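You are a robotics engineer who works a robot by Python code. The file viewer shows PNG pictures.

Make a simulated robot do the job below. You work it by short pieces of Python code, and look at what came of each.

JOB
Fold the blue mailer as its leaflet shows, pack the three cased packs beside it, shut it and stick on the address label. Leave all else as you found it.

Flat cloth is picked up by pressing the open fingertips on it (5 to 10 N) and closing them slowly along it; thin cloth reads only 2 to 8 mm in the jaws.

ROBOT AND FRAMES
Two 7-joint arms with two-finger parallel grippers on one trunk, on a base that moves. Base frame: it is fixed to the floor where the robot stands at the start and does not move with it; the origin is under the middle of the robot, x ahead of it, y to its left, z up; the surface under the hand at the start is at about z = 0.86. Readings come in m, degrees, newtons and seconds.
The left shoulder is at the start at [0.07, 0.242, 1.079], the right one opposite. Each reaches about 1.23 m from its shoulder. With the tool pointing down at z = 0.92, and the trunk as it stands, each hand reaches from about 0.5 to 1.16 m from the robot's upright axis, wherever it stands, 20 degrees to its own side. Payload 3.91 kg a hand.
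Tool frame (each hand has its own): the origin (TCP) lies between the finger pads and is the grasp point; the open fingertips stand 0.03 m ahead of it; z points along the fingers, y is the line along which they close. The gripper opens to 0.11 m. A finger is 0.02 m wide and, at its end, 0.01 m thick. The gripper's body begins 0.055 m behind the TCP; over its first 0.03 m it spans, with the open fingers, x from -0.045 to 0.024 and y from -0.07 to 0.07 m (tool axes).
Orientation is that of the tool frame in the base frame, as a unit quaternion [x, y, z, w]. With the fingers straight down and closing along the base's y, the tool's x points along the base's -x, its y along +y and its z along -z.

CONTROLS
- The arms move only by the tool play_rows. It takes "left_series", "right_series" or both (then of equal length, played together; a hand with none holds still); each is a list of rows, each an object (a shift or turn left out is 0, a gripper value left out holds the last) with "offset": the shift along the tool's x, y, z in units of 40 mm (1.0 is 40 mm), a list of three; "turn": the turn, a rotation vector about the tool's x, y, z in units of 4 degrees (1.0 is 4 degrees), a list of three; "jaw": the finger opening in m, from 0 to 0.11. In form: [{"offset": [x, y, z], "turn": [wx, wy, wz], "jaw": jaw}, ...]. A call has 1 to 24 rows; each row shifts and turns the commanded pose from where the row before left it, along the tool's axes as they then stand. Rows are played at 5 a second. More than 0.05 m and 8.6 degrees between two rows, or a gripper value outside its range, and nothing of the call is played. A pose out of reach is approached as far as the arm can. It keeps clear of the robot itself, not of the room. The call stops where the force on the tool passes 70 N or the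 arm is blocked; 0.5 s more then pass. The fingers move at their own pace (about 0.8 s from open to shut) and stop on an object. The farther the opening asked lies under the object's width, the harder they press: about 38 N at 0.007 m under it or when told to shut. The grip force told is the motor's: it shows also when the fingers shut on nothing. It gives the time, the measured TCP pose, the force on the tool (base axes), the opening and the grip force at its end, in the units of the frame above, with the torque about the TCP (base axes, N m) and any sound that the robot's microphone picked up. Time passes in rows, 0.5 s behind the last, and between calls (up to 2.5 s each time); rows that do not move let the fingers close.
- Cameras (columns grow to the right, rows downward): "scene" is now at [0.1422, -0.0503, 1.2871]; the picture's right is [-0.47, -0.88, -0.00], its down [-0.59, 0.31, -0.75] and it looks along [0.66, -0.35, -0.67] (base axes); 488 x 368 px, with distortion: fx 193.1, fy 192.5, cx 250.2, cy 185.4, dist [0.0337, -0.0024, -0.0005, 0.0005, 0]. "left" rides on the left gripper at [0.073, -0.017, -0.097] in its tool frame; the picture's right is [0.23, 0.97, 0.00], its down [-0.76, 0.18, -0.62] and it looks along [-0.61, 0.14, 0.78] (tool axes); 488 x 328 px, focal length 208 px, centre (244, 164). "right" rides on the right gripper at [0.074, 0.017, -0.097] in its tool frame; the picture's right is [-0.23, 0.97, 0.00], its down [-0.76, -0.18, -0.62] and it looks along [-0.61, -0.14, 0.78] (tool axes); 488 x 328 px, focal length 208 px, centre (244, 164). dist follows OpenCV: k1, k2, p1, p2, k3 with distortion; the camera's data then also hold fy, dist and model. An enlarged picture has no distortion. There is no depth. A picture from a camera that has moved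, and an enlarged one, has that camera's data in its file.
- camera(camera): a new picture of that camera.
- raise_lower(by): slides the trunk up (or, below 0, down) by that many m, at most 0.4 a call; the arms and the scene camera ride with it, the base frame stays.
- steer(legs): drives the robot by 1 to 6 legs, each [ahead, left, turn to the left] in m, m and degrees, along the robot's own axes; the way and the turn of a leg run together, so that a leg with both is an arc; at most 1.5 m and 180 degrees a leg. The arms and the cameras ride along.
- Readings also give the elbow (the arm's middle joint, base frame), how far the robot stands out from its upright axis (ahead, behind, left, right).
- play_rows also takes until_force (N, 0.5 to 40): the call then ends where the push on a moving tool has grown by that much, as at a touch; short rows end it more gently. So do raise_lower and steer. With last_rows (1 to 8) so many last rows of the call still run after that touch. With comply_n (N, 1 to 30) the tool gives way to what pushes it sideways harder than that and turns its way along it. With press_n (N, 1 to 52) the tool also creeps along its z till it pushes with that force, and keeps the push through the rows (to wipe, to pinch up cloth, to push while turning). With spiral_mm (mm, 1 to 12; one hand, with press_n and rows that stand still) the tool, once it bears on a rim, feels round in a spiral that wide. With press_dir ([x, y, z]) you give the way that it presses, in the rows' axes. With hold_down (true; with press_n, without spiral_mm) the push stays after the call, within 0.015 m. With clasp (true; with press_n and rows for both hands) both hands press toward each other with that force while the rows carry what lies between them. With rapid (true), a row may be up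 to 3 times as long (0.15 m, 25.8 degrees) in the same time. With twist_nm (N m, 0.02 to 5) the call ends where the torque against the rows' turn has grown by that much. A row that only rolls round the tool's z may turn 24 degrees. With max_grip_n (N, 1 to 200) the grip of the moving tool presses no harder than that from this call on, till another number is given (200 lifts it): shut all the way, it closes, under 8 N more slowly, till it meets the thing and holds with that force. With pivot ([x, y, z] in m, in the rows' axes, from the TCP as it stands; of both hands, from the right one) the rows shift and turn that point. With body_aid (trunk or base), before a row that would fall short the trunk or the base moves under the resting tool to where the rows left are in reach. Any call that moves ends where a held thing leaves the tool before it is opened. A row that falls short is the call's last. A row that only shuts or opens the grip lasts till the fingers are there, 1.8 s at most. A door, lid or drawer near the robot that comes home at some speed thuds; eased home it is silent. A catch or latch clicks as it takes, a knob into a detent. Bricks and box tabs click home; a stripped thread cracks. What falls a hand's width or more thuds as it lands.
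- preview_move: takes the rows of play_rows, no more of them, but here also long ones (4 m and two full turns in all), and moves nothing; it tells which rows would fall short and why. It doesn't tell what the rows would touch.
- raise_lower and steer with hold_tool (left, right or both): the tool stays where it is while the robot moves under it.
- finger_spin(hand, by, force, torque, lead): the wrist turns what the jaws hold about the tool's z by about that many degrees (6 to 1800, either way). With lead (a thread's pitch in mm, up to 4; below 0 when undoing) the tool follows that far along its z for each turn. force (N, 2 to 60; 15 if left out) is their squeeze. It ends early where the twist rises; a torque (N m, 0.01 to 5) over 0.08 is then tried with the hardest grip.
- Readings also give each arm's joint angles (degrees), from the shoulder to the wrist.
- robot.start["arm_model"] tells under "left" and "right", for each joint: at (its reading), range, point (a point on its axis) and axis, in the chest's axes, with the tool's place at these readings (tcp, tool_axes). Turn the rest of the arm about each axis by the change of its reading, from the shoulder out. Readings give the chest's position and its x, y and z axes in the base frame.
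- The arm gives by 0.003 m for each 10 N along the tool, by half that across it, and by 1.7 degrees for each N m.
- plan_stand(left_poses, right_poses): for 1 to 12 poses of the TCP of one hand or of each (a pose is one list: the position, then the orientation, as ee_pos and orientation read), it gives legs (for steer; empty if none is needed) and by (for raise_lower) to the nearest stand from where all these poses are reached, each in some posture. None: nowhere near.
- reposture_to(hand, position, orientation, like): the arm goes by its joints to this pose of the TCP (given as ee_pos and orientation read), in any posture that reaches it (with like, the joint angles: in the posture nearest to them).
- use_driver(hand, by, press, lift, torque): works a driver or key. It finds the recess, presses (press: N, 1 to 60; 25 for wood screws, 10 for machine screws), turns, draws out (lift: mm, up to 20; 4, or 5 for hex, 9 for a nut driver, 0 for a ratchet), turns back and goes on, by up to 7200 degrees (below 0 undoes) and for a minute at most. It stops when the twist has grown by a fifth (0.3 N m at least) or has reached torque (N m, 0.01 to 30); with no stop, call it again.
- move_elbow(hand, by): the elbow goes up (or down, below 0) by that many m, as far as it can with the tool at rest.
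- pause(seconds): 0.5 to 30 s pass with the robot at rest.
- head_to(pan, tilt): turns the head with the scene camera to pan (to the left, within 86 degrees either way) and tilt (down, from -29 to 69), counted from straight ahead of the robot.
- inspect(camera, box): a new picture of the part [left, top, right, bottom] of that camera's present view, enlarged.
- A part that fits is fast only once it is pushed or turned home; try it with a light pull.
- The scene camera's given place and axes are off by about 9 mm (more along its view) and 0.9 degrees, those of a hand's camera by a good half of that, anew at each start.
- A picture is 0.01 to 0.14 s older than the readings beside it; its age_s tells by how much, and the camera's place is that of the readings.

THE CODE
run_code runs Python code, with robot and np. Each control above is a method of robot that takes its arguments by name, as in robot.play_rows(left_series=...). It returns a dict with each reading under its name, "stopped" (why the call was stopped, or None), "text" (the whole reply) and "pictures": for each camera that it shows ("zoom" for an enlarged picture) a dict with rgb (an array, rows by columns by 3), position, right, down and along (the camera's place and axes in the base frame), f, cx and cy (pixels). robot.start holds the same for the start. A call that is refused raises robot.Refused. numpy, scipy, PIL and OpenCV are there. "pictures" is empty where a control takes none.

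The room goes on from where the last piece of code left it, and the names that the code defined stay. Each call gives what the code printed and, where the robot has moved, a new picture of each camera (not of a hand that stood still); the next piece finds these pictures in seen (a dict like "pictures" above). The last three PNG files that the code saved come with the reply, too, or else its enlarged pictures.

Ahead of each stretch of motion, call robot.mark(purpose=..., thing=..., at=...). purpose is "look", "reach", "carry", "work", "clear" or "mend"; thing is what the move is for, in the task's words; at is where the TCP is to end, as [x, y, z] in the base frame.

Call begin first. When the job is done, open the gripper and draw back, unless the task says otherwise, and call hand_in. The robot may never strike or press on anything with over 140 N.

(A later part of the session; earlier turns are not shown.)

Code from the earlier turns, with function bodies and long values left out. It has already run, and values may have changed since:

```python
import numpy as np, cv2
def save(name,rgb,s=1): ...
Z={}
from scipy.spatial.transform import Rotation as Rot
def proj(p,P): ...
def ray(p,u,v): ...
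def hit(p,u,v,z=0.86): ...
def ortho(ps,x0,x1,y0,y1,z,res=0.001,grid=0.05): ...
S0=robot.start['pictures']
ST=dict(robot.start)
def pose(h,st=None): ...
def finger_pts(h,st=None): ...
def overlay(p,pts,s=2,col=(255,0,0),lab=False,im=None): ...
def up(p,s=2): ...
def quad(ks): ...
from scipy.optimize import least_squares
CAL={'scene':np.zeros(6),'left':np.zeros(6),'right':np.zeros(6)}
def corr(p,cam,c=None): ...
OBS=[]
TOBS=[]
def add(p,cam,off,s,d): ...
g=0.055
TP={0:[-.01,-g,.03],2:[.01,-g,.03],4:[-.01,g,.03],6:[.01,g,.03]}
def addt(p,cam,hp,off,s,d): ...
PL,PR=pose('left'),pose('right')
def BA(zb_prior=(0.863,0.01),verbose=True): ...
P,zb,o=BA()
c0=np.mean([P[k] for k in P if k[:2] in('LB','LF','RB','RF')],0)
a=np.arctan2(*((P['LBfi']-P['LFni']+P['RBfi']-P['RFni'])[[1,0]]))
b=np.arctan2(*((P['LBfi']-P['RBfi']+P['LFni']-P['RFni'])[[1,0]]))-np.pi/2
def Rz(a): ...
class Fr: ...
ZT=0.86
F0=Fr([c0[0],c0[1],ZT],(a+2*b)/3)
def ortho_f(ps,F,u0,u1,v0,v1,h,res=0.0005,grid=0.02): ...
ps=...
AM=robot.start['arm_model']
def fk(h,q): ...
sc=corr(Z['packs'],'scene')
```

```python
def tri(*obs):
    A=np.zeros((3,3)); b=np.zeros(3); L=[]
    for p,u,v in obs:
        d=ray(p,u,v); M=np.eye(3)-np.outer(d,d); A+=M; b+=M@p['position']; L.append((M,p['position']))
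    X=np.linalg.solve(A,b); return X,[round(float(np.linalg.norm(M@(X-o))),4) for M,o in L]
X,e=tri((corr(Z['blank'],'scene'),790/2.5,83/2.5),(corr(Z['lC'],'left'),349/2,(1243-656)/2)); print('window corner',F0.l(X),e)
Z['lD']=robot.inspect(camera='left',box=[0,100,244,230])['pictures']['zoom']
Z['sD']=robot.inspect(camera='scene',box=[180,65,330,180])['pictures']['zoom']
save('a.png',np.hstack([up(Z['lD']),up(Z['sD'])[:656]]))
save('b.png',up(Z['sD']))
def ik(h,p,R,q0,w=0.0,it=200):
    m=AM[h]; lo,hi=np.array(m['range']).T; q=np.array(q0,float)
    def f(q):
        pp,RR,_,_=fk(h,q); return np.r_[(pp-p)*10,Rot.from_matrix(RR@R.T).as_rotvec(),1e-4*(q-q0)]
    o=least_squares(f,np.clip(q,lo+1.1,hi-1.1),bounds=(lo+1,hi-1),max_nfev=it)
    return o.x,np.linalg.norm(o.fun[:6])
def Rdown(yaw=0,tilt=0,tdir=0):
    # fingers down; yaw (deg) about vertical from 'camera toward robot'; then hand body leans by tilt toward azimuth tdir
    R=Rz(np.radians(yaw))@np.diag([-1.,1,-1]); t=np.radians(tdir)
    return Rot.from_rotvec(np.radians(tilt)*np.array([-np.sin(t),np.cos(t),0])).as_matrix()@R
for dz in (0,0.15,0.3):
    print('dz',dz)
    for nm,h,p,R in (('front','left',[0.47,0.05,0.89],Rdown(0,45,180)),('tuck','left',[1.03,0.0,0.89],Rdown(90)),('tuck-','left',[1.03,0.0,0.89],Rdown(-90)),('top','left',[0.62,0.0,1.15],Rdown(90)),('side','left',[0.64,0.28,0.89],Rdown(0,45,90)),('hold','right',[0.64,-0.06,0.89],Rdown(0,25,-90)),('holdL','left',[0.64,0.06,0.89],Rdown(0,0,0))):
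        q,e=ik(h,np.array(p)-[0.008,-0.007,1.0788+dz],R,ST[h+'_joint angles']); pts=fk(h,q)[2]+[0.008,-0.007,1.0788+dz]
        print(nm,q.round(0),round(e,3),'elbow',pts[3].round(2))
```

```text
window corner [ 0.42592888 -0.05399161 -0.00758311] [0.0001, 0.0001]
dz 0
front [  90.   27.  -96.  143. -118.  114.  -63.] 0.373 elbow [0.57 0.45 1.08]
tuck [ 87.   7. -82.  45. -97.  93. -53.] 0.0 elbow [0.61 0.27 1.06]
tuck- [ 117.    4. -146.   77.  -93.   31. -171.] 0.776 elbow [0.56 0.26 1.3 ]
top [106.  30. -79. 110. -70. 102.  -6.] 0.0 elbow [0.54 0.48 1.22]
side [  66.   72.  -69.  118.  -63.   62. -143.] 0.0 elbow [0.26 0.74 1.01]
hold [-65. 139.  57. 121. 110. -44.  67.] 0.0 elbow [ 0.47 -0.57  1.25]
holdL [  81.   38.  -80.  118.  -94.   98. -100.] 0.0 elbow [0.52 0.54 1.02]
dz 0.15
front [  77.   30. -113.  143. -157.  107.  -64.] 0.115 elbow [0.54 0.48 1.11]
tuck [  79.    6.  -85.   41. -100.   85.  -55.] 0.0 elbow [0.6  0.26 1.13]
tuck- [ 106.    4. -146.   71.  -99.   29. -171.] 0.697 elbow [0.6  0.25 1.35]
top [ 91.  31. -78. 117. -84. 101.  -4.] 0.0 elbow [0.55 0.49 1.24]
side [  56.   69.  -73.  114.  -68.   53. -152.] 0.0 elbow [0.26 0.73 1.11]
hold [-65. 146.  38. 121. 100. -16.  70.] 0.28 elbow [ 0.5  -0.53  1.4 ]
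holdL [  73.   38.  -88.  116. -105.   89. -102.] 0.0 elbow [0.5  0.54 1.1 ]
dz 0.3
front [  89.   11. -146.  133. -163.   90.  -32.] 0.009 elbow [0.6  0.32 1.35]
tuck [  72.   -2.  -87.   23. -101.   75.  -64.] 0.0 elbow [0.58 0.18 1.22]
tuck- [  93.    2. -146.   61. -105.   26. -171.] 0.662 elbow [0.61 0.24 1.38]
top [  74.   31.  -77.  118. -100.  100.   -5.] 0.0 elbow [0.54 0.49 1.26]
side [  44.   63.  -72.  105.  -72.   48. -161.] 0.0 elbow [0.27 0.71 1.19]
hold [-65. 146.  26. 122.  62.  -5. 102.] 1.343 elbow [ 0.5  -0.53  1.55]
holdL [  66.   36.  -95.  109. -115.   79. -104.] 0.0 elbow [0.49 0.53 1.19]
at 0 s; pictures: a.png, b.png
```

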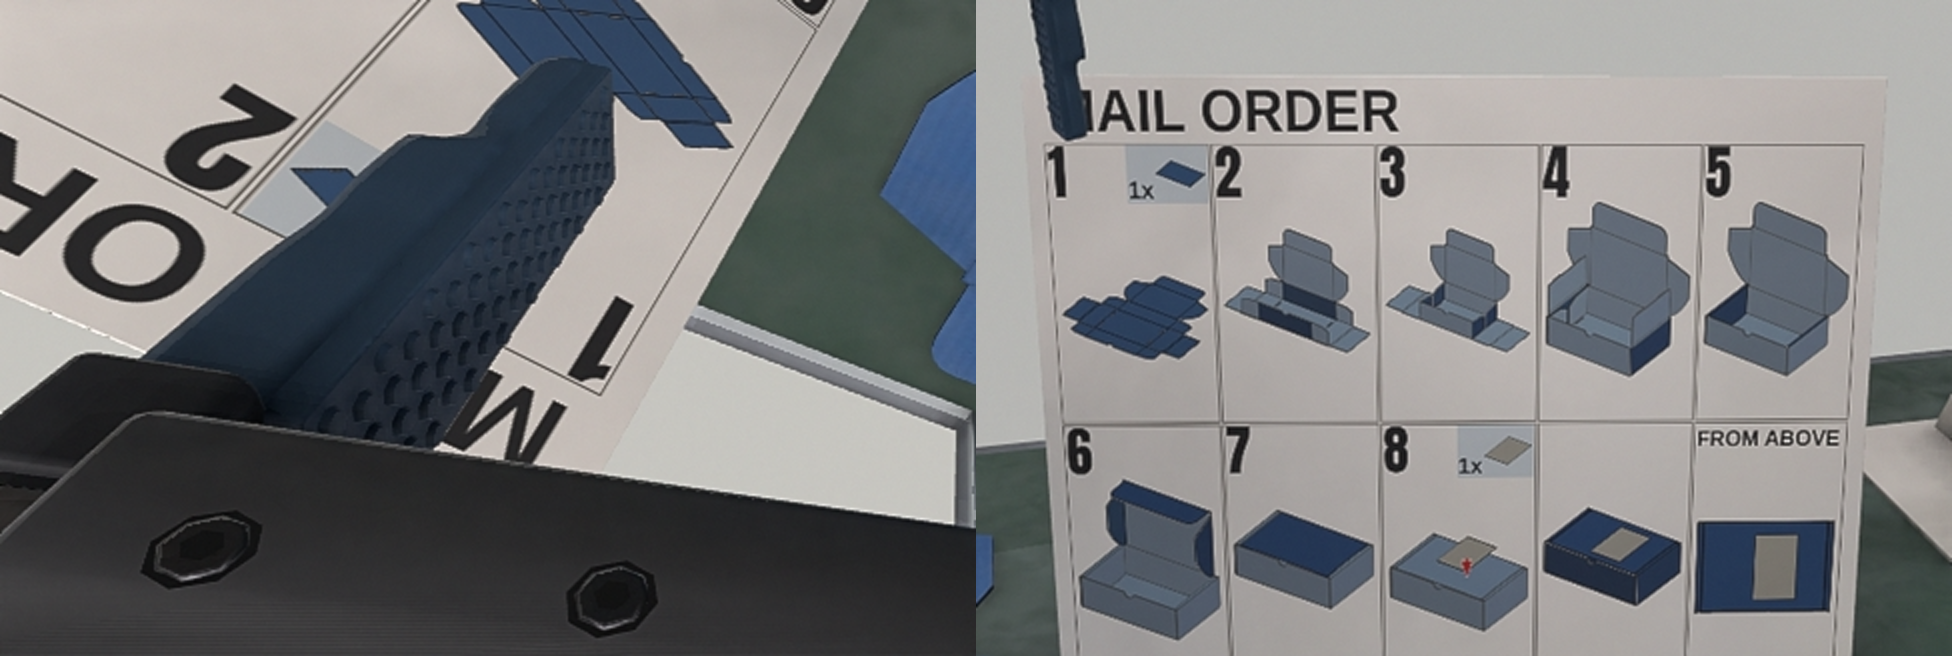

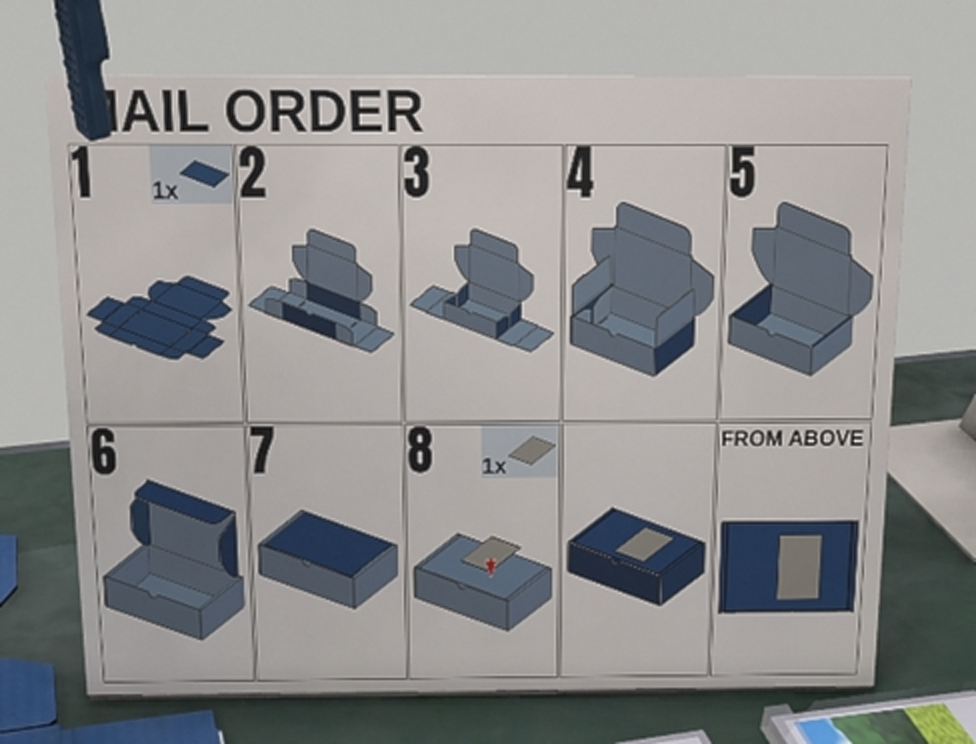

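```python
def _rot(a,t):
    K=np.array([[0,-a[2],a[1]],[a[2],0,-a[0]],[-a[1],a[0],0]]); return np.eye(3)+np.sin(t)*K+(1-np.cos(t))*K@K
AMn={h:dict(ax=np.array(m['axis'])/np.linalg.norm(m['axis'],axis=1)[:,None],pt=np.array(m['point']),at=np.array(m['at']),tcp=np.array(m['tcp']),R=np.array(m['tool_axes']).T,rg=np.array(m['range'])) for h,m in AM.items()}
def fk(h,q):
    m=AMn[h]; R=np.eye(3); t=np.zeros(3); pts=np.zeros((7,3)); ax=np.zeros((7,3))
    for i in range(7):
        a=m['ax'][i]; p=m['pt'][i]; pts[i]=R@p+t; ax[i]=R@a
        Ri=_rot(a,np.radians(q[i]-m['at'][i])); t=R@(p-Ri@p)+t; R=R@Ri
    return R@m['tcp']+t,R@m['R'],pts,ax
def ik(h,p,R,q0,it=80,center=0.0):
    lo,hi=AMn[h]['rg'].T; q=np.clip(np.array(q0,float),lo,hi)
    for k in range(it):
        pp,RR,pts,ax=fk(h,q); e=np.r_[p-pp,0.3*Rot.from_matrix(R@RR.T).as_rotvec()]
        if np.linalg.norm(e)<2e-4 and (center==0 or k>it-10): break
        J=np.vstack([np.cross(ax,pp-pts).T,0.3*ax.T]); free=np.ones(7,bool)
        for _ in range(3):
            Jf=J*free; Ji=Jf.T@np.linalg.inv(Jf@Jf.T+1e-4*np.eye(6)); dq=Ji@e
            if center and k<it-10:
                s=(q-(lo+hi)/2)/((hi-lo)/2); dq=dq+(np.eye(7)-Ji@Jf)@(-center*s**5*free)
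            dq=np.degrees(dq); dq*=min(1,15/max(1e-9,np.abs(dq).max()))
            bad=((q+dq>hi)|(q+dq<lo))&free&((q>=hi-1e-6)|(q<=lo+1e-6))
            if not bad.any(): break
            free&=~bad
        q=np.clip(q+dq,lo,hi)
    return q,np.linalg.norm(e)
rng=np.random.default_rng(0)
def allik(h,p,R,n=40):
    lo,hi=AMn[h]['rg'].T; S=[]
    for i in range(n):
        q,e=ik(h,p,R,rng.uniform(lo,hi),it=120,center=0.3)
        if e<1e-3 and not any(np.abs(q-s).max()<25 for s in S): S.append(q)
    return S
CH=np.array([0.008,-0.007,1.0788+0.2])
for nm,p,R in (('start',[0.44,-0.595,1.294],Rdown()),('hold',[0.66,-0.03,0.89],Rdown(0,15,-90)),('side',[0.66,-0.28,0.89],Rdown(0,0,-90))):
    print(nm)
    for q in allik('right',np.array(p)-CH,R): print('  ',q.round(0),(fk('right',q)[2][3]+CH).round(2))
X,e=tri((corr(Z['sD'],'scene'),68/2,144/2),(corr(Z['lD'],'left'),601/2,394/2)); print('leaflet frame TL',F0.l(X),e)
```

```text
start
   [ 116.  -19.   89.  125. -117.  -84. -105.] [ 0.54 -0.11  1.52]
   [ -63.   82.   91.  125.  -76.  115. -150.] [ 0.03 -0.78  1.26]
   [  42.  113.  -29.  125.  -67.   92. -158.] [-0.03 -0.75  1.45]
   [ 34. 119. -26. 125. 116. -85.  19.] [-0.04 -0.72  1.51]
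   [ -63.   82.   91.  125.  104. -115.   30.] [ 0.03 -0.78  1.26]
   [123. -19.  94. 125.  60.  79.  78.] [ 0.51 -0.11  1.57]
hold
   [  73.   38.  -93.  112. -103.   68. -106.] [ 0.5  -0.55  1.15]
   [ 66.  38. -85. 112.  74. -73.  73.] [ 0.48 -0.55  1.11]
side
   [ -64.  141.   30.  115.  -86.   43. -117.] [ 0.47 -0.57  1.44]
   [ 68.  57. -87. 115.  73. -81.  58.] [ 0.37 -0.68  1.17]
   [  75.   57.  -95.  115. -105.   78. -121.] [ 0.38 -0.68  1.2 ]
   [-65. 141.  30. 115.  93. -44.  63.] [ 0.47 -0.57  1.44]
leaflet frame TL [ 0.226367   -0.248711    0.23862349] [0.0001, 0.0001]
at 0 s; pictures: none, as the robot has not moved
```

```python
def upd(r,show=True):
    for k,v in r.items():
        if k not in('pictures','text'): ST[k]=v
    if show:
        t=r['text']; print(' | '.join(l for l in t.split('\n') if not any(w in l for w in('chest','stands out','trunk travel','head pan','robot x'))))
    return r
robot.mark(purpose='reach',thing='blue mailer',at=[0.7263,-0.1422,1.355])
r=upd(robot.raise_lower(by=0.2))
robot.mark(purpose='look',thing='floor beside the blue mailer',at=list(ST['left_ee_pos']))
r=upd(robot.head_to(pan=55,tilt=58),False); print(r['text'])
```

```text
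t: 3.1 | left_ee_pos: [0.7273, -0.1427, 1.3553] | left_orientation: [-0.002, 1.0, 0.002, -0.002] | left_contact_force: [-0.2, -1.3, 0.3] | left_moment: [-0.02, 0.0, -0.05] | left_finger_gap: 0.1099 | left_grasp_force: 0.0 | left_joint angles: [99.0, 11.7, -71.7, 88.6, -81.4, 110.0, -100.1] | left_elbow: [0.5987, 0.3192, 1.3771] | right_ee_pos: [0.4406, -0.5961, 1.293] | right_orientation: [0.0, 1.0, 0.001, -0.001] | right_contact_force: [0.1, 0.4, -0.1] | right_moment: [0.01, 0.02, 0.0] | right_finger_gap: 0.1098 | right_grasp_force: 0.1 | right_joint angles: [-65.8, 81.4, 95.9, 125.5, 105.0, -115.9, 30.1] | right_elbow: [0.0302, -0.7832, 1.2601]
t: 5.1
left_ee_pos: [0.7257, -0.142, 1.3539]
left_orientation: [-0.002, 1.0, 0.001, -0.001]
left_contact_force: [-0.3, 0.4, -0.6]
left_moment: [-0.04, 0.02, 0.03]
left_finger_gap: 0.1099
left_grasp_force: 0.0
left_joint angles: [99.1, 11.7, -71.6, 88.7, -81.3, 110.0, -100.1]
left_elbow: [0.5987, 0.3192, 1.3771]
right_ee_pos: [0.4397, -0.5958, 1.2944]
right_orientation: [0.0, 1.0, 0.001, -0.001]
right_contact_force: [0.4, 0.1, -0.2]
right_moment: [0.02, 0.03, -0.03]
right_finger_gap: 0.1098
right_grasp_force: 0.0
right_joint angles: [-65.8, 81.4, 95.9, 125.5, 105.1, -115.9, 30.2]
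right_elbow: [0.0302, -0.7832, 1.2601]
trunk travel left (down, up): [-0.724, 0.216]
robot x, y, heading: [0.0005, 0.0024, -0.1]
stands out: [0.779, 0.27, 0.397, 0.869]
chest position: [0.0087, -0.0059, 1.2765]
chest axes: [[1.0, 0.0, -0.0075], [0.0, 1.0, 0.0048], [0.0075, -0.0048, 1.0]]
head pan, tilt: [54.9, 58.1]
at 5 s; pictures: scene, right, left
```

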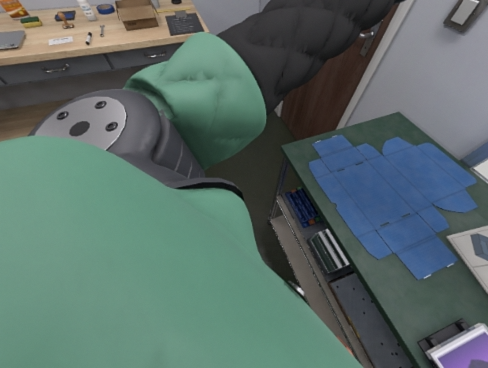

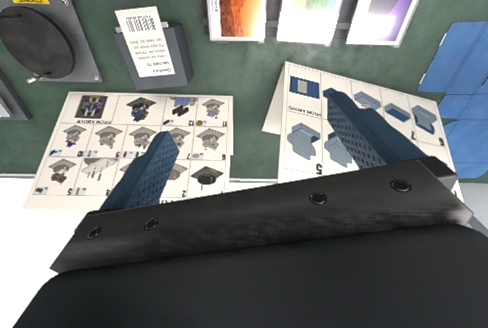

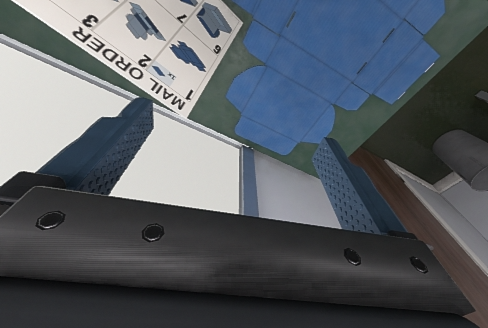

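```python
S1=dict(seen); ST1=dict(ST)
sc=corr(S1['scene'],'scene'); print('other bench',hit(sc,100,55,0.9),hit(sc,200,33,0.9))
for n,c,b in (('lE','left',[235,0,450,150]),('rD','right',[100,0,220,100]),('rE','right',[195,0,330,80]),('rF','right',[300,0,430,80]),('rG','right',[400,10,488,170])):
    Z[n]=robot.inspect(camera=c,box=b)['pictures']['zoom']
Z['sE']=robot.inspect(camera='scene',box=[300,130,480,285])['pictures']['zoom']
tgt=F0.w([-0.752,0.035,0]); x,y,hd=ST['robot x, y, heading']
d=Rz(np.radians(hd)).T@(tgt-[x,y,0]); dth=np.degrees(F0.a)-hd
# a leg with a turn is an arc: chord = leg turned by half the angle
leg=Rz(-np.radians(dth/2))@d; print(tgt,d,leg,dth)
robot.mark(purpose='reach',thing='blue mailer',at=[0.61,0.0,1.354])
r=upd(robot.steer(legs=[[float(leg[0]),float(leg[1]),float(dth)]]),False); print(r['text'])
robot.mark(purpose='look',thing='blue mailer',at=list(ST['left_ee_pos']))
r=upd(robot.head_to(pan=0,tilt=48),False)
```

```text
other bench [0.13304681 1.493159   0.9       ] [0.71450056 1.43678751 0.9       ]
[-0.06574242  0.30259586  0.86      ] [-0.06676626  0.30007978  0.86      ] [-0.10294177  0.28966982  0.86      ] -14.040603086261934
t: 7.8
left_ee_pos: [0.6045, -0.0029, 1.3556]
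left_orientation: [0.116, 0.993, 0.001, -0.001]
left_contact_force: [1.5, -0.4, -0.6]
left_moment: [-0.03, 0.03, 0.02]
left_finger_gap: 0.1099
left_grasp_force: 0.2
left_joint angles: [99.1, 11.7, -71.6, 88.6, -81.4, 110.0, -100.1]
left_elbow: [0.5882, 0.4728, 1.3743]
right_ee_pos: [0.2197, -0.3782, 1.2955]
right_orientation: [0.116, 0.993, 0.001, -0.001]
right_contact_force: [0.4, -0.1, 0.3]
right_moment: [0.0, 0.02, -0.01]
right_finger_gap: 0.1098
right_grasp_force: 0.0
right_joint angles: [-65.8, 81.4, 95.9, 125.5, 105.0, -115.9, 30.1]
right_elbow: [-0.224, -0.463, 1.2634]
trunk travel left (down, up): [-0.723, 0.217]
robot x, y, heading: [-0.0683, 0.3022, -13.3]
stands out: [0.779, 0.27, 0.398, 0.868]
chest position: [-0.063, 0.2954, 1.2769]
chest axes: [[0.9729, -0.2313, -0.0072], [0.2313, 0.9729, 0.0038], [0.0061, -0.0054, 1.0]]
head pan, tilt: [54.9, 58.1]
at 9 s; pictures: scene, right, left, 047_zoom.png, 048_zoom.png, 049_zoom.png
```

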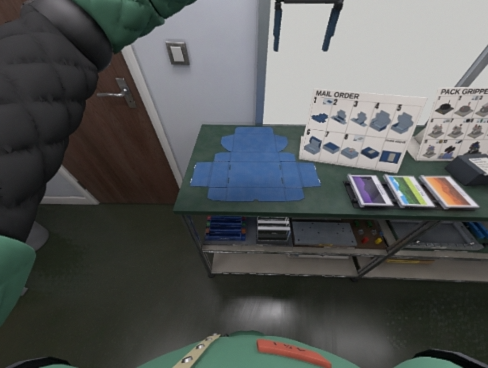

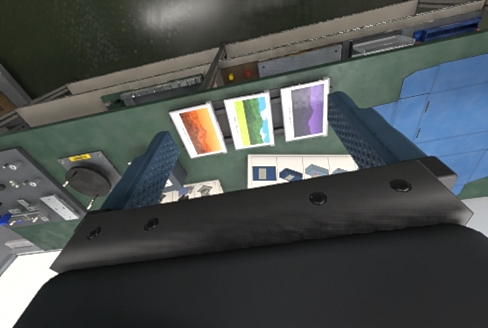

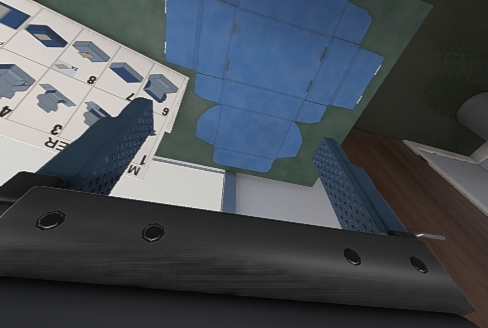

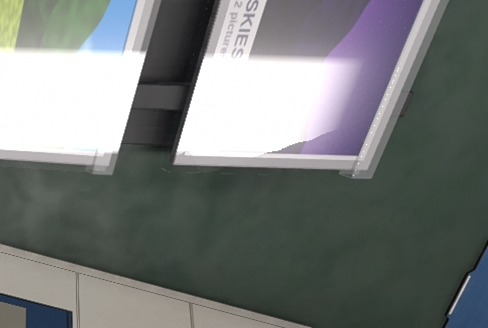

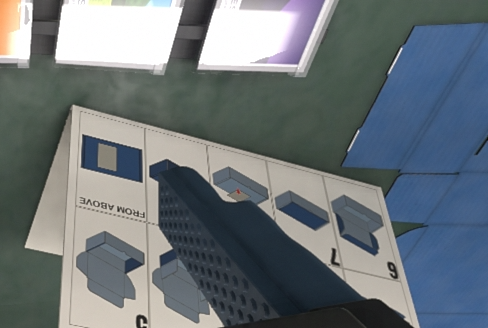

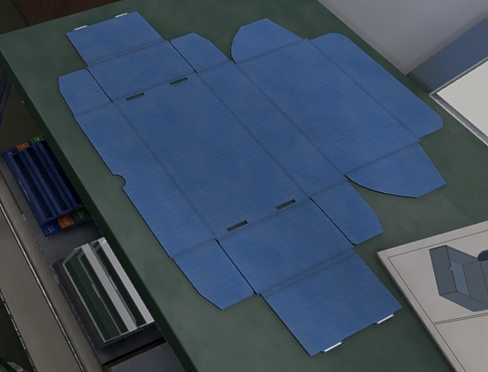

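```python
S2=dict(seen); ST2=dict(ST)
T_=0.0027
A_=.0793; B_=.1205; E_=.118; HW=.073
def mir(pl): return [(u,-v) for u,v in pl]
ear=lambda su,sv:[(su*.082,sv*E_),(su*.082,sv*.1885),(su*.0855,sv*.1925),(su*.134,sv*.1925),(su*.1475,sv*.168),(su*.150,sv*E_)]
wing=[(.1545,.11),(.1565,.120),(.162,.131),(.170,.141),(.182,.151),(.199,.162),(.2205,.1735),(.278,.1735),(.2995,.11)]
tuck=[(.307,.105),(.352,.105),(.363,.102),(.3715,.094),(.3745,.083)]; tuck=tuck+mir(tuck)[::-1]
def inner(s): return [(-.0755,s*.2005),(-.0735,s*.272),(-.058,s*.272),(-.056,s*.275),(-.028,s*.275),(-.026,s*.272),(.026,s*.272),(.028,s*.275),(.056,s*.275),(.058,s*.272),(.0735,s*.272),(.0755,s*.2005)]
PAN={'floor':(None,None,None,[(-A_,-B_),(-A_,B_),(A_,B_),(A_,-B_)]),
 'front':('floor',(-A_,0),(0,1,0),[(-A_,-E_),(-A_,E_),(-.1523,E_),(-.1523,.0105),(-.146,.0085),(-.142,0),(-.146,-.0085),(-.1523,-.0105),(-.1523,-E_)]),
 'back':('floor',(A_,0),(0,-1,0),[(A_,-E_),(A_,E_),(.1523,E_),(.1523,-E_)]),
 'eFL':('front',(0,E_),(1,0,0),ear(-1,1)),'eFR':('front',(0,-E_),(-1,0,0),ear(-1,-1)),
 'eBL':('back',(0,E_),(1,0,0),ear(1,1)),'eBR':('back',(0,-E_),(-1,0,0),ear(1,-1)),
 'lid':('back',(.1523,0),(0,-1,0),[(.1523,-.11),(.1523,.11),(.307,.11),(.307,-.11)]),
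 'tuck':('lid',(.307,0),(0,-1,0),tuck),'wL':('lid',(0,.11),(1,0,0),wing),'wR':('lid',(0,-.11),(-1,0,0),mir(wing))}
for s,n in((1,'L'),(-1,'R')):
    PAN['o'+n]=('floor',(0,s*B_),(s,0,0),[(-.0795,s*B_),(-.0805,s*.194),(.0805,s*.194),(.0795,s*B_)])
    PAN['t'+n]=('o'+n,(0,s*.194),(s,0,0),[(-.0758,s*.194),(-.0755,s*.2005),(.0755,s*.2005),(.0758,s*.194)])
    PAN['i'+n]=('t'+n,(0,s*.2005),(s,0,0),inner(s))
SLOTS=[[(su*.0255,sv*.1122),(su*.0585,sv*.1122),(su*.0585,sv*.1166),(su*.0255,sv*.1166)] for su in(1,-1) for sv in(1,-1)]
ANG={k:0.0 for k in PAN}
def xf(n,ang):
    par,pt,ax,_=PAN[n]
    if par is None: return np.eye(3),np.zeros(3)
    R,t=xf(par,ang); p=np.array([pt[0],pt[1],T_/2]); Ri=_rot(np.array(ax,float),np.radians(ang.get(n,0)))
    return R@Ri,R@(p-Ri@p)+t
def ppt(n,uv,ang=None,h=T_/2):
    R,t=xf(n,ANG if ang is None else ang); uv=np.atleast_2d(np.array(uv,float))
    return np.squeeze(np.c_[uv,np.full(len(uv),h)]@R.T+t)
def draw_box(p,F,ang=None,s=2,im=None,col=(255,255,0),h=T_,only=None):
    if im is None: im=np.clip(up(p,s)*1.25,0,255).astype(np.uint8)
    L=[ppt(n,PAN[n][3],ang,h) for n in PAN if only is None or n in only]+[ppt('floor',q,ang,h) for q in SLOTS]
    for X in L:
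        X=np.vstack([X,X[:1]]); X=np.vstack([np.linspace(X[i],X[i+1],max(2,int(np.linalg.norm(X[i+1]-X[i])/0.004)),endpoint=False) for i in range(len(X)-1)])
        for q in proj(p,F.w(X))*s:
            if 0<=q[0]<im.shape[1] and 0<=q[1]<im.shape[0]: cv2.circle(im,(int(q[0]),int(q[1])),1,col,-1)
    return im
def zoom(cam,box): return robot.inspect(camera=cam,box=[int(b) for b in box])['pictures']['zoom']
Z['s2']=zoom('scene',[185,118,325,212]); Z['l2b']=zoom('left',[155,0,390,175]); Z['r2b']=zoom('right',[370,30,488,190])
save('a.png',np.vstack([np.hstack([draw_box(corr(Z['s2'],'scene'),F0),draw_box(corr(Z['sE'],'scene'),F0)]),np.hstack([draw_box(corr(Z['l2b'],'left'),F0),draw_box(corr(Z['lE'],'left'),F0)])]))
save('b.png',np.hstack([draw_box(corr(Z['r2b'],'right'),F0),draw_box(corr(Z['rG'],'right'),F0)]))
```

```text
at 9 s; pictures: a.png, b.png
```

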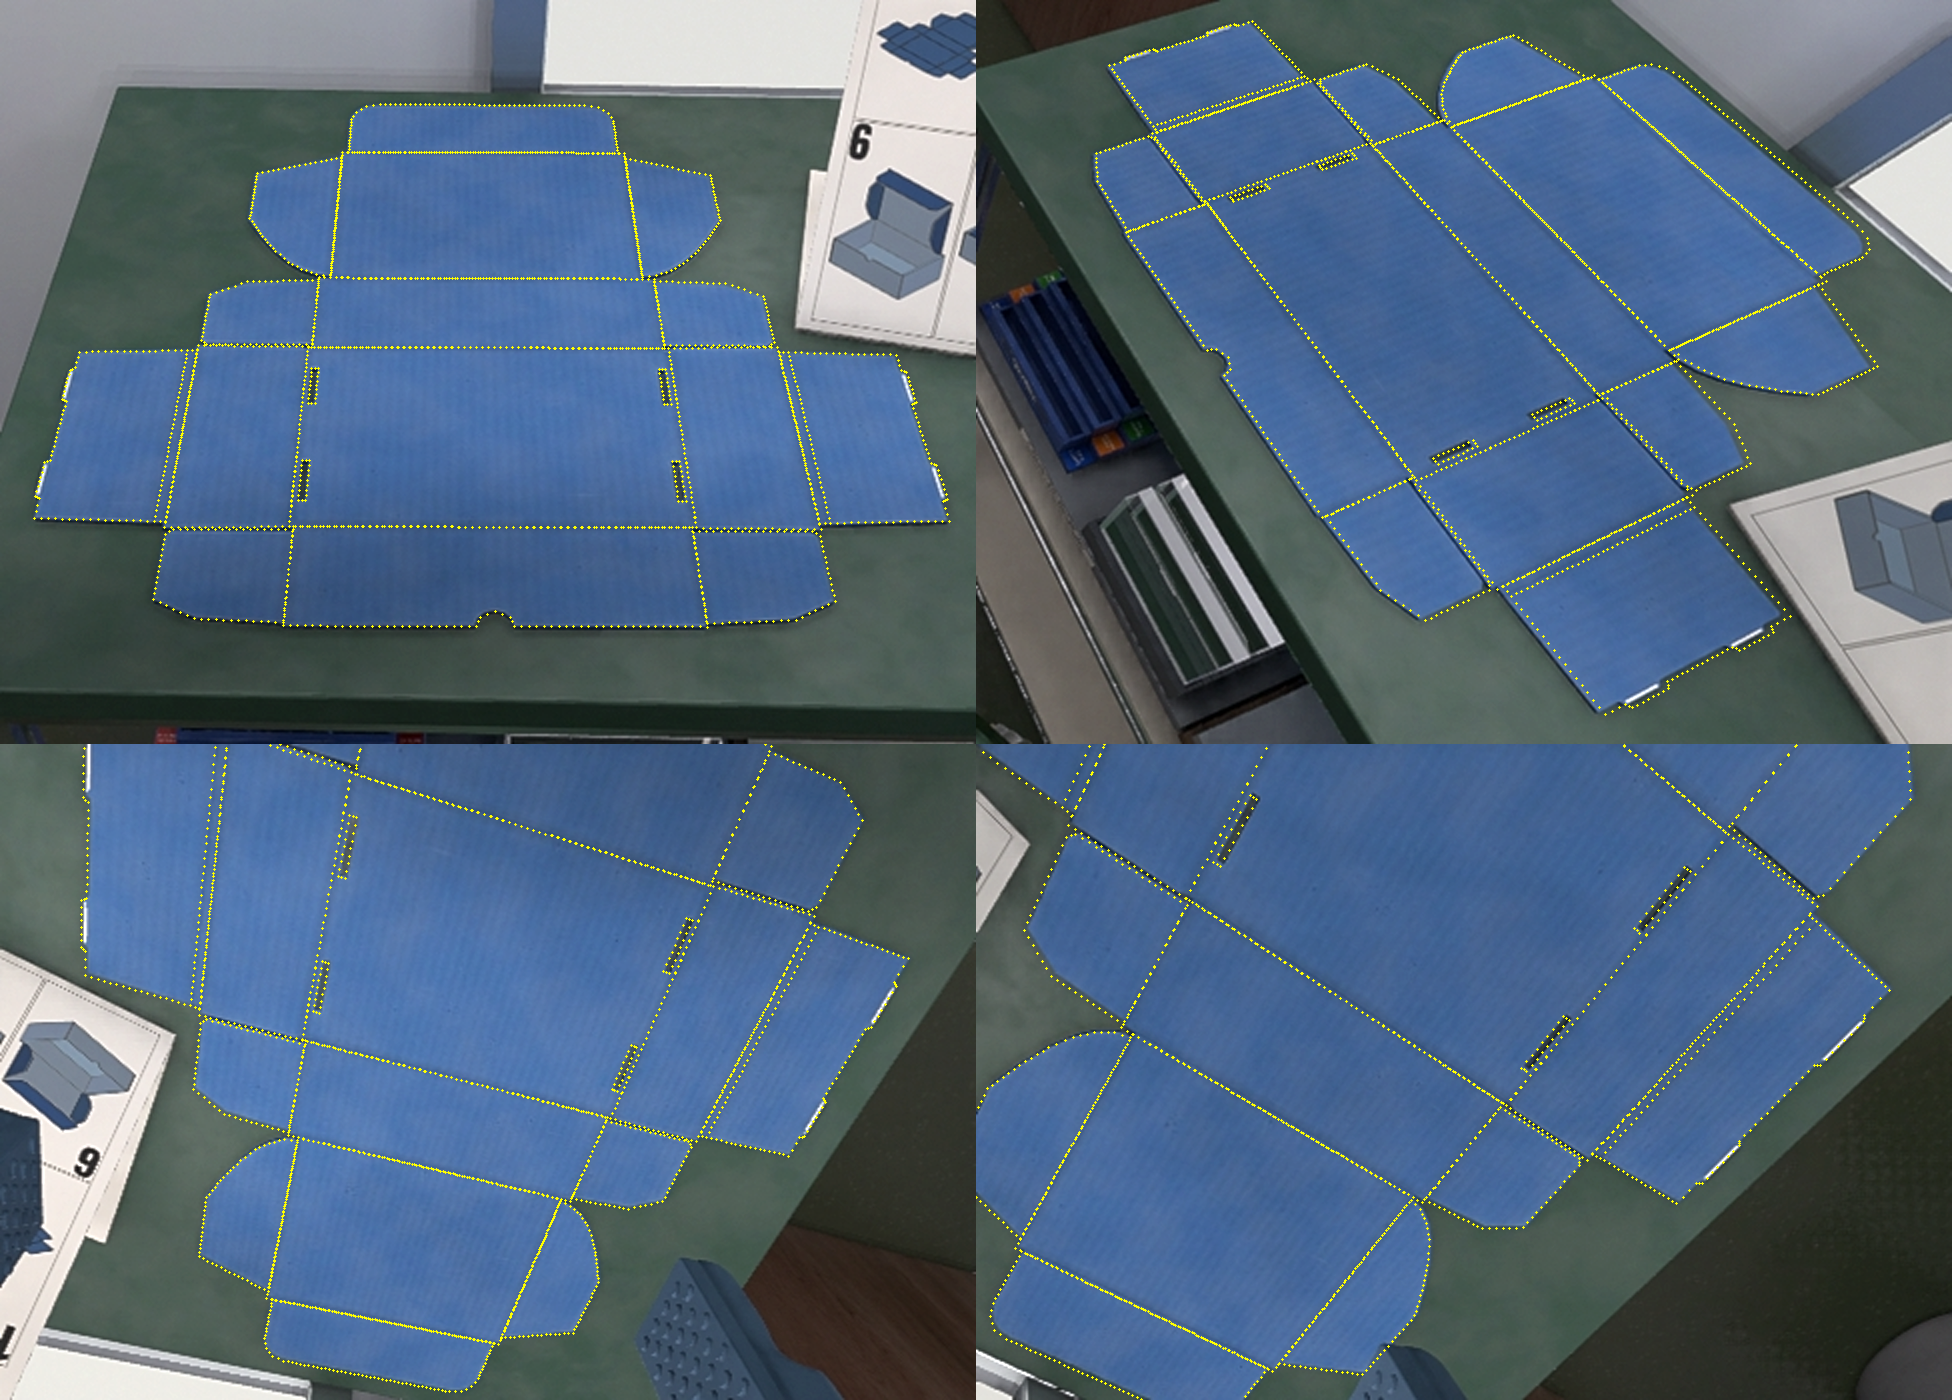

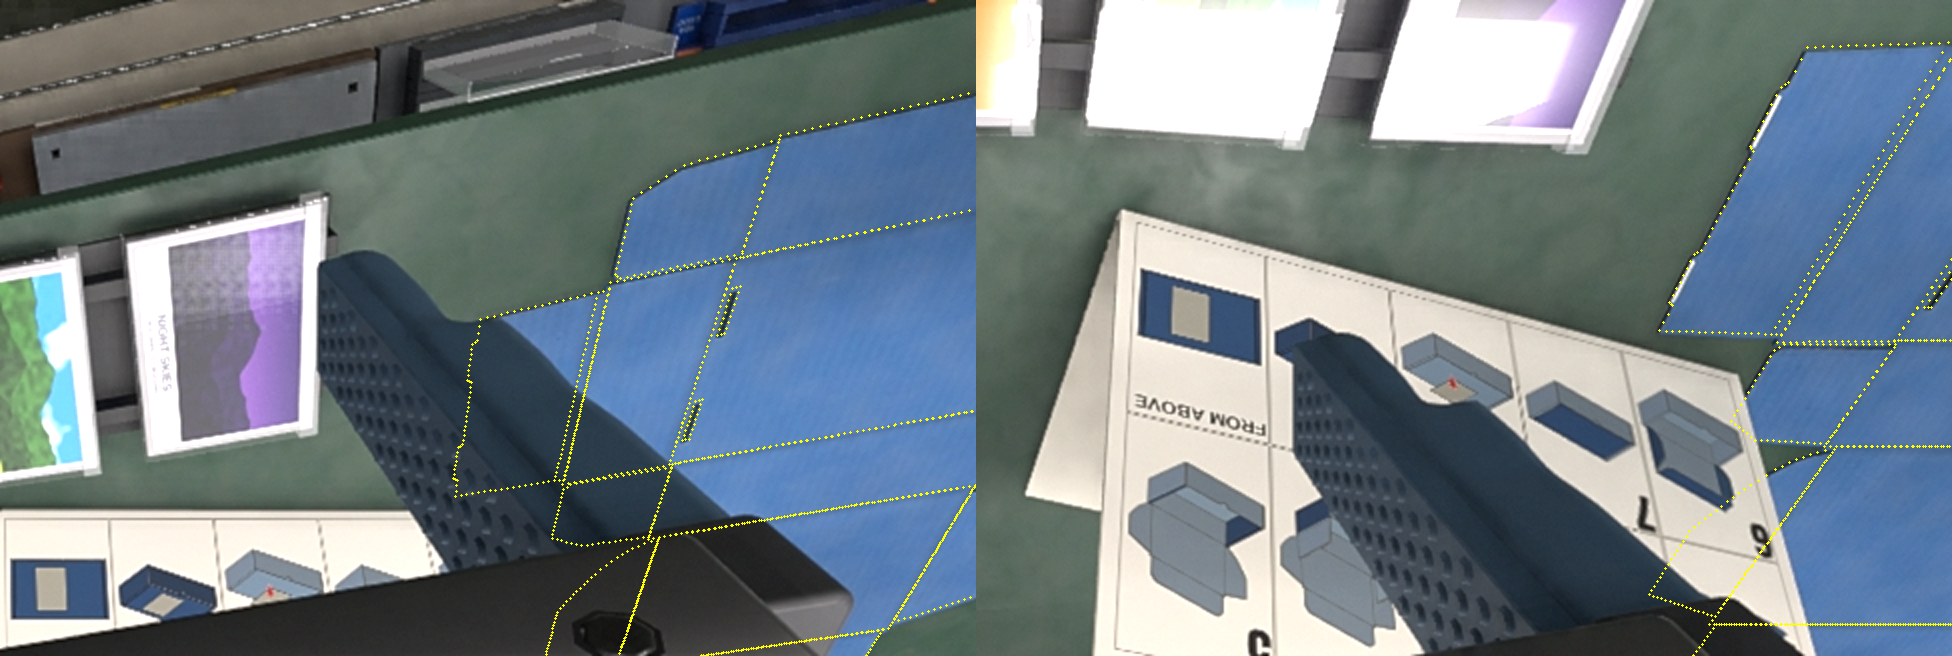

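```python
from scipy.spatial.transform import Slerp
from scipy.interpolate import PchipInterpolator
def chest(st=None):
    st=st or ST; C=np.array(st['chest axes']).T; U,_,Vt=np.linalg.svd(C); return np.array(st['chest position']),U@Vt
QO={}
def armw(h,q):
    c,C=chest(); p,R,pts,_=fk(h,q); return C@p+c,C@R,pts@C.T+c
def ikw(h,p,R,q0,center=0.0):
    c,C=chest(); return ik(h,C.T@(p-c),C.T@R,q0,center=center)
def HP(F,tip,yaw=0,tilt=0,tdir=0,tp=(0,0,.03)):
    R=F.R@Rdown(yaw,tilt,tdir); return F.w(tip)-R@np.array(tp,float),R
def mkrows(p,R,W):
    rows=[]
    for w in W:
        o=R.T@(w[0]-p)/0.04; t=np.degrees(Rot.from_matrix(R.T@w[1]).as_rotvec())/4
        r={'offset':[float(x) for x in o],'turn':[float(x) for x in t]}
        if len(w)>2 and w[2] is not None: r['jaw']=float(np.clip(w[2],0,0.11))
        rows.append(r); p,R=w[0],w[1]
    return rows
def spline(start,way,n=None,step=0.04,ang=7.0,ease=True):
    # start=(p,R,jaw); way=list of (p,R,jaw); smooth path, returns list of poses
    K=[start]+list(way); Ps=np.array([k[0] for k in K]); Rs=Rot.from_matrix([k[1] for k in K])
    J=[]; 
    for k in K: J.append(k[2] if len(k)>2 and k[2] is not None else J[-1])
    d=[max(np.linalg.norm(Ps[i+1]-Ps[i])/step,np.degrees((Rs[i].inv()*Rs[i+1]).magnitude())/ang,0.3) for i in range(len(K)-1)]
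    s=np.r_[0,np.cumsum(d)]; fp=PchipInterpolator(s,Ps) if len(K)>2 else (lambda x: Ps[0]+np.outer(x/s[-1],Ps[1]-Ps[0])); fr=Slerp(s,Rs)
    N=n or max(1,int(np.ceil(s[-1]))+(1 if ease and s[-1]>2 else 0))
    while True:
        w=np.ones(N)
        if ease and N>3: w[0]=0.55; w[-1]=0.45
        x=np.clip(np.cumsum(w)/w.sum()*s[-1],0,s[-1]); PP=fp(x); RR=fr(x)
        dp=np.linalg.norm(np.diff(np.vstack([Ps[0],PP]),axis=0),axis=1).max()
        R2=Rot.concatenate([Rs[0],RR]); da=np.degrees((R2[:-1].inv()*R2[1:]).magnitude()).max()
        if (dp<0.0495 and da<8.5) or n: break
        N+=1
    jj=np.interp(x,s,J); chg=np.ptp(J)>1e-4
    return [(PP[i],RR[i].as_matrix(),jj[i] if chg else None) for i in range(N)]
JAW={'left':0.11,'right':0.11}
def cur(h): p,R=pose(h); return (p,R,JAW[h])
def play(left=None,right=None,show=True,**kw):
    a={}
    n=max(len(x) for x in(left,right) if x is not None)
    for h,W in(('left',left),('right',right)):
        if W is not None:
            W=list(W)+[W[-1]]*(n-len(W)); a[h+'_series']=mkrows(*pose(h),W)
            for w in W:
                if len(w)>2 and w[2] is not None: JAW[h]=w[2]
    for i in range(0,n,24):
        r=robot.play_rows(**{k:v[i:i+24] for k,v in a.items()},**kw); upd(r,False)
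        if r['stopped']: break
    if show: rep(r,[h for h,W in(('left',left),('right',right)) if W is not None])
    return r
FB=F0
def rep(r,hs=('left','right')):
    print('t',r.get('t'),'stopped:',r['stopped'])
    known=('t:','left_','right_','trunk travel','robot x','stands out','chest','head pan')
    for l in r['text'].split('\n'):
        if l.strip() and not l.startswith(known): print('  >>',l)
        elif 'mean' in l: print('  ',l)
    for h in hs:
        p,R=pose(h); print('  ',h,'tip',(FB.l(p+R[:,2]*.03)*1e3).round(1),'z',(FB.R.T@R[:,2]).round(3),'F',(FB.R.T@np.array(ST[h+'_contact_force'])).round(1),'M',(FB.R.T@np.array(ST[h+'_moment'])).round(2),'gap',ST[h+'_finger_gap'],'grip',ST[h+'_grasp_force'],'q',np.round(ST[h+'_joint angles']),'elb',FB.l(ST[h+'_elbow']).round(2))
def prev(h,W):
    out=[]
    rows=mkrows(*pose(h),W)
    if len(rows)>24: rows=mkrows(*pose(h),[W[i] for i in np.linspace(0,len(W)-1,24).astype(int)])
    print(h,'preview:',robot.preview_move(**{h+'_series':rows})['text'][:600])
# clearance model
def sd_box(X,lo,hi):
    lo=np.array(lo);hi=np.array(hi); q=np.maximum(lo-X,X-hi); return np.linalg.norm(np.maximum(q,0),axis=-1)+np.minimum(q.max(-1),0)
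def sd_cap(X,a,b,r):
    a=np.array(a);b=np.array(b); t=np.clip((X-a)@(b-a)/max(1e-12,(b-a)@(b-a)),0,1); return np.linalg.norm(X-a-t[:,None]*(b-a),axis=1)-r
def hand_sd(h,p,R,jaw,Xw):
    X=(Xw-p)@R; g=jaw/2; sy=-1 if h=='left' else 1; D={}
    for nm,s in(('f+',1),('f-',-1)):
        Y=X*[1,s,1]
        D[nm]=np.minimum(np.minimum(sd_box(Y,[-.01,g,.005],[.01,g+.01,.03]),sd_box(Y,[-.0105,g,-.04],[.0105,g+.0135,.008])),sd_box(Y,[-.012,g,-.07],[.012,g+.016,-.04]))
    D['body']=np.minimum(sd_box(X,[-.024,-.056,-.075],[.024,.056,-.055]),sd_box(X,[-.045,-.058,-.104],[.028,.058,-.07]))
    D['wrist']=np.minimum(sd_cap(X,[0,0,-.12],[0,0,-.16],.042),sd_cap(X,[0,0,-.19],[0,0,-.19],.055))
    D['cam']=np.minimum(sd_cap(X,[.084,sy*.02,-.11],[.084,sy*.02,-.11],.026),sd_cap(X,[.03,sy*.01,-.125],[.08,sy*.02,-.115],.009))
    return D
def hand_pts(h,p,R,jaw):
    L=[]; g=jaw/2; sy=-1 if h=='left' else 1
    def bx(lo,hi,n=4):
        G=np.stack(np.meshgrid(*[np.linspace(a,b,n) for a,b in zip(lo,hi)]),-1).reshape(-1,3); L.append(G)
    bx([-.01,g,-.07],[.01,g+.01,.03]); bx([-.01,-g-.01,-.07],[.01,-g,.03]); bx([-.024,-.056,-.075],[.024,.056,-.055],5); bx([-.045,-.058,-.104],[.028,.058,-.07],6)
    S=rng.normal(size=(60,3)); S/=np.linalg.norm(S,axis=1)[:,None]
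    L+= [S*.026+[.084,sy*.02,-.11],S*.042+[0,0,-.14],S*.055+[0,0,-.19]]
    return np.vstack(L)@R.T+p
from matplotlib.path import Path as MPath
```

```text
Traceback (most recent call last):
  File "code15", line 90, in <module>
    from matplotlib.path import Path as MPath
ModuleNotFoundError: No module named 'matplotlib'
at 9 s; pictures: none, as the robot has not moved
```

```python
def samp(pl,d=0.004):
    pl=np.array(pl); c=(pl*1e4).astype(np.float32); L=[]
    for i in range(len(pl)):
        a,b=pl[i],pl[(i+1)%len(pl)]; L+=list(np.linspace(a,b,max(2,int(np.linalg.norm(b-a)/0.002))))
    for u in np.arange(pl[:,0].min(),pl[:,0].max(),d):
        for v in np.arange(pl[:,1].min(),pl[:,1].max(),d):
            if cv2.pointPolygonTest(c,(float(u*1e4),float(v*1e4)),False)>0: L.append([u,v])
    return np.array(L)
SMP={n:samp(PAN[n][3]) for n in PAN}
def quadpts(a,b,c,d,n=25):
    s,t=[x.reshape(-1,1) for x in np.meshgrid(np.linspace(0,1,n),np.linspace(0,1,n))]; a,b,c,d=map(np.array,(a,b,c,d))
    return (1-s)*(1-t)*a+s*(1-t)*b+s*t*c+(1-s)*t*d
OBST={'leaflet':F0.w(quadpts([.098,-.209,0],[.006,-.622,0],[.15,-.657,.28],[.245,-.24,.28],40)),
      'wall':F0.w(quadpts([.405,.4,0],[.395,-.3,0],[.395,-.3,.6],[.405,.4,.6],40)),
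      'rack':F0.w(quadpts([0,-.37,.035],[-.18,-.37,.035],[-.18,-.8,.035],[0,-.8,.035],30))}
def clear(h,W,F,ang,thr=0.012,jaw=None,skip=()):
    p,R=W[0],W[1]; j=W[2] if len(W)>2 and W[2] is not None else (JAW[h] if jaw is None else jaw); out={}
    for n in list(PAN)+list(OBST):
        if n in skip: continue
        X=OBST[n] if n in OBST else F.w(ppt(n,SMP[n],ang))
        for k,d in hand_sd(h,p,R,j,X).items():
            m=d.min()-(T_/2 if n in PAN else 0)
            if m<(thr if n in PAN else 0.03): out[k+':'+n]=round(float(m*1e3),1)
    return out
def hh(WL,WR):
    X=hand_pts('left',*WL[:3]); return round(float(min(d.min() for d in hand_sd('right',*WR[:3],X).values())*1e3))
pH,RH=HP(F0,[-.02,-.055,.16])
q0=np.array(ST['right_joint angles']); qH,e=ikw('right',pH,RH,[66,38,-85,112,74,-73,73],center=0.1); print(qH.round(),e)
for s in np.linspace(0,1,9):
    p,R,pts=armw('right',q0+(qH-q0)*s); print(F0.l(p).round(2),F0.l(pts[3]).round(2),(F0.R.T@R[:,2]).round(2))
F1=Fr(F0.w([-.072,.052,0]),F0.a)
W=spline(cur('left'),[HP(F1,[-.19,.085,.09],0,30,180)+(0.0,)]); print(len(W)); prev('left',W)
```

```text
[ 91.  38. -95. 107.  89. -86.  69.] 1.0839867528443294e-08
[-0.32 -0.55  0.44] [-0.72 -0.75  0.4 ] [ 0.01 -0.   -1.  ]
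[-0.31 -0.58  0.38] [-0.74 -0.74  0.34] [ 0.01  0.14 -0.99]
[-0.28 -0.57  0.3 ] [-0.72 -0.73  0.27] [ 0.02  0.29 -0.96]
[-0.22 -0.51  0.23] [-0.67 -0.71  0.2 ] [ 0.01  0.43 -0.9 ]
[-0.16 -0.41  0.19] [-0.58 -0.67  0.16] [-0.04  0.51 -0.86]
[-0.1  -0.29  0.18] [-0.47 -0.64  0.16] [-0.1   0.52 -0.85]
[-0.06 -0.17  0.18] [-0.37 -0.59  0.2 ] [-0.14  0.43 -0.89]
[-0.05 -0.08  0.19] [-0.28 -0.55  0.29] [-0.11  0.25 -0.96]
[-0.02 -0.06  0.19] [-0.23 -0.51  0.42] [-0. -0. -1.]
14
left preview: left hand would fall short: row 13, 14 (row 13: joint 4 at its end (1 is at the shoulder); short by 0.03 m and 2.0 degrees; the last pose is in reach with the trunk moved by 0.1 m; with body_aid the robot looks for a place from which the rows are in reach)
at 9 s; pictures: scene
```

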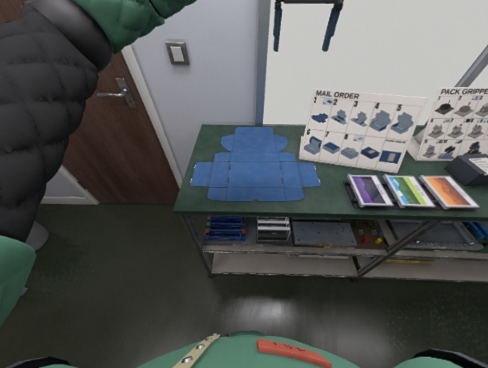

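```python
def simarm(h,W,q=None,center=0.02):
    q=np.array(ST[h+'_joint angles'] if q is None else q,float); Q=[]; E=[]
    for w in W:
        q,e=ikw(h,w[0],w[1],q,center=center); Q.append(q); E.append(e)
    Q=np.array(Q); print(h,'err max %.4f'%max(E),'qmin',Q.min(0).round(),'qmax',Q.max(0).round()); return Q
def front_pose(F,th,tau,v,s=None,r=0.058):
    # leading (-x) face of the shut fingers on the wall's outer side
    t=np.radians(th); d=np.array([-np.cos(t),0,np.sin(t)]); n=np.array([-np.sin(t),0,-np.cos(t)]); H=np.array([-A_,v,T_/2])
    if s is not None: return HP(F,H+d*HW+n*T_/2,0,tau,180,tp=(-.01,0,.03-s))+(0.0,)
    return HP(F,H+d*r+n*T_/2,0,tau,180,tp=(-.01,0,.03))+(0.0,)
for tau in(15,20):
  for v in(0.06,0.08):
    W=[front_pose(F1,th,tau,v,s) for th,s in((0,.025),(15,.022),(30,.019),(45,.016),(60,.015),(70,.015))]+[front_pose(F1,th,tau,v) for th in(85,100,115)]
    Q=simarm('left',spline(cur('left'),[HP(F1,[-.17,v,.03],0,tau,180)+(0.0,)])+W); print(tau,v,Q[-10:,3].round())
    WH=HP(F1,[-.02,-.068,T_])+(0.06,); print([hh(w,WH) for w in W])
```

```text
left err max 0.0000 qmin [  78.   14. -109.   90. -131.   78. -102.] qmax [112.  40. -85. 136. -72.  99. -78.]
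15 0.06 [136. 132. 133. 133. 133. 132. 131. 129. 127. 126.]
[46, 39, 33, 26, 26, 26, 26, 25, 22]
left err max 0.0000 qmin [  77.   14. -108.   90. -131.   78. -102.] qmax [112.  43. -85. 137. -72.  99. -80.]
15 0.08 [137. 133. 134. 134. 134. 133. 132. 130. 128. 126.]
[61, 55, 50, 46, 45, 46, 45, 45, 38]
left err max 0.0000 qmin [  78.   14. -110.   90. -137.   78. -102.] qmax [112.  40. -85. 138. -72.  99. -75.]
20 0.06 [138. 133. 134. 135. 135. 134. 133. 131. 129. 127.]
[52, 45, 37, 29, 26, 27, 26, 25, 24]
left err max 0.0000 qmin [  76.   14. -109.   90. -138.   78. -102.] qmax [112.  43. -85. 139. -72.  99. -77.]
20 0.08 [139. 134. 135. 136. 135. 134. 133. 132. 130. 128.]
[66, 60, 54, 48, 46, 46, 46, 45, 41]
at 9 s; pictures: none, as the robot has not moved
```

```python
w=HP(F1,[-.172,.075,.05],0,20,180)+(0.0,)
W=spline(cur('left'),[w]); prev('left',W)
robot.mark(purpose='reach',thing='blue mailer front wall',at=w[0].tolist())
play(left=W)
pH,RH=HP(F0,[-.02,-.068,.13])
robot.mark(purpose='reach',thing='blue mailer',at=pH.tolist())
try:
    r=upd(robot.reposture_to(hand='right',position=pH.tolist(),orientation=Rot.from_matrix(RH).as_quat().tolist(),like=[80,40,-92,108,82,-80,70]),False); rep(r)
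except robot.Refused as e: print('refused',e)
```

```text
left preview: every row is in reach
t 13.6 stopped: None
  >> left joints allow a turn about the tool's z of: [120.0, -280.0]
   left tip [-245.4  128.7   50.8] z [ 0.34  -0.002 -0.94 ] F [-0.6  0.  -0.5] M [-0.01  0.03  0.  ] gap 0.0 grip 29.7 q [  84.   42. -108.  141. -130.   84.  -77.] elb [-0.27  0.62  0.37]
t 24.4 stopped: None
   left tip [-244.   130.5   52.3] z [ 0.34  -0.002 -0.94 ] F [ 0.4 -0.6 -1.1] M [-0.   -0.02  0.01] gap 0.0 grip 29.5 q [  84.   42. -108.  141. -131.   84.  -76.] elb [-0.27  0.62  0.36]
   right tip [-18.8 -68.2 128.6] z [-0.001  0.006 -1.   ] F [0.6 0.5 1. ] M [ 0.02 -0.01 -0.03] gap 0.1098 grip 0.0 q [ 88.  40. -94. 108.  86. -85.  69.] elb [-0.24 -0.52  0.4 ]
at 24 s; pictures: scene, right, left
```

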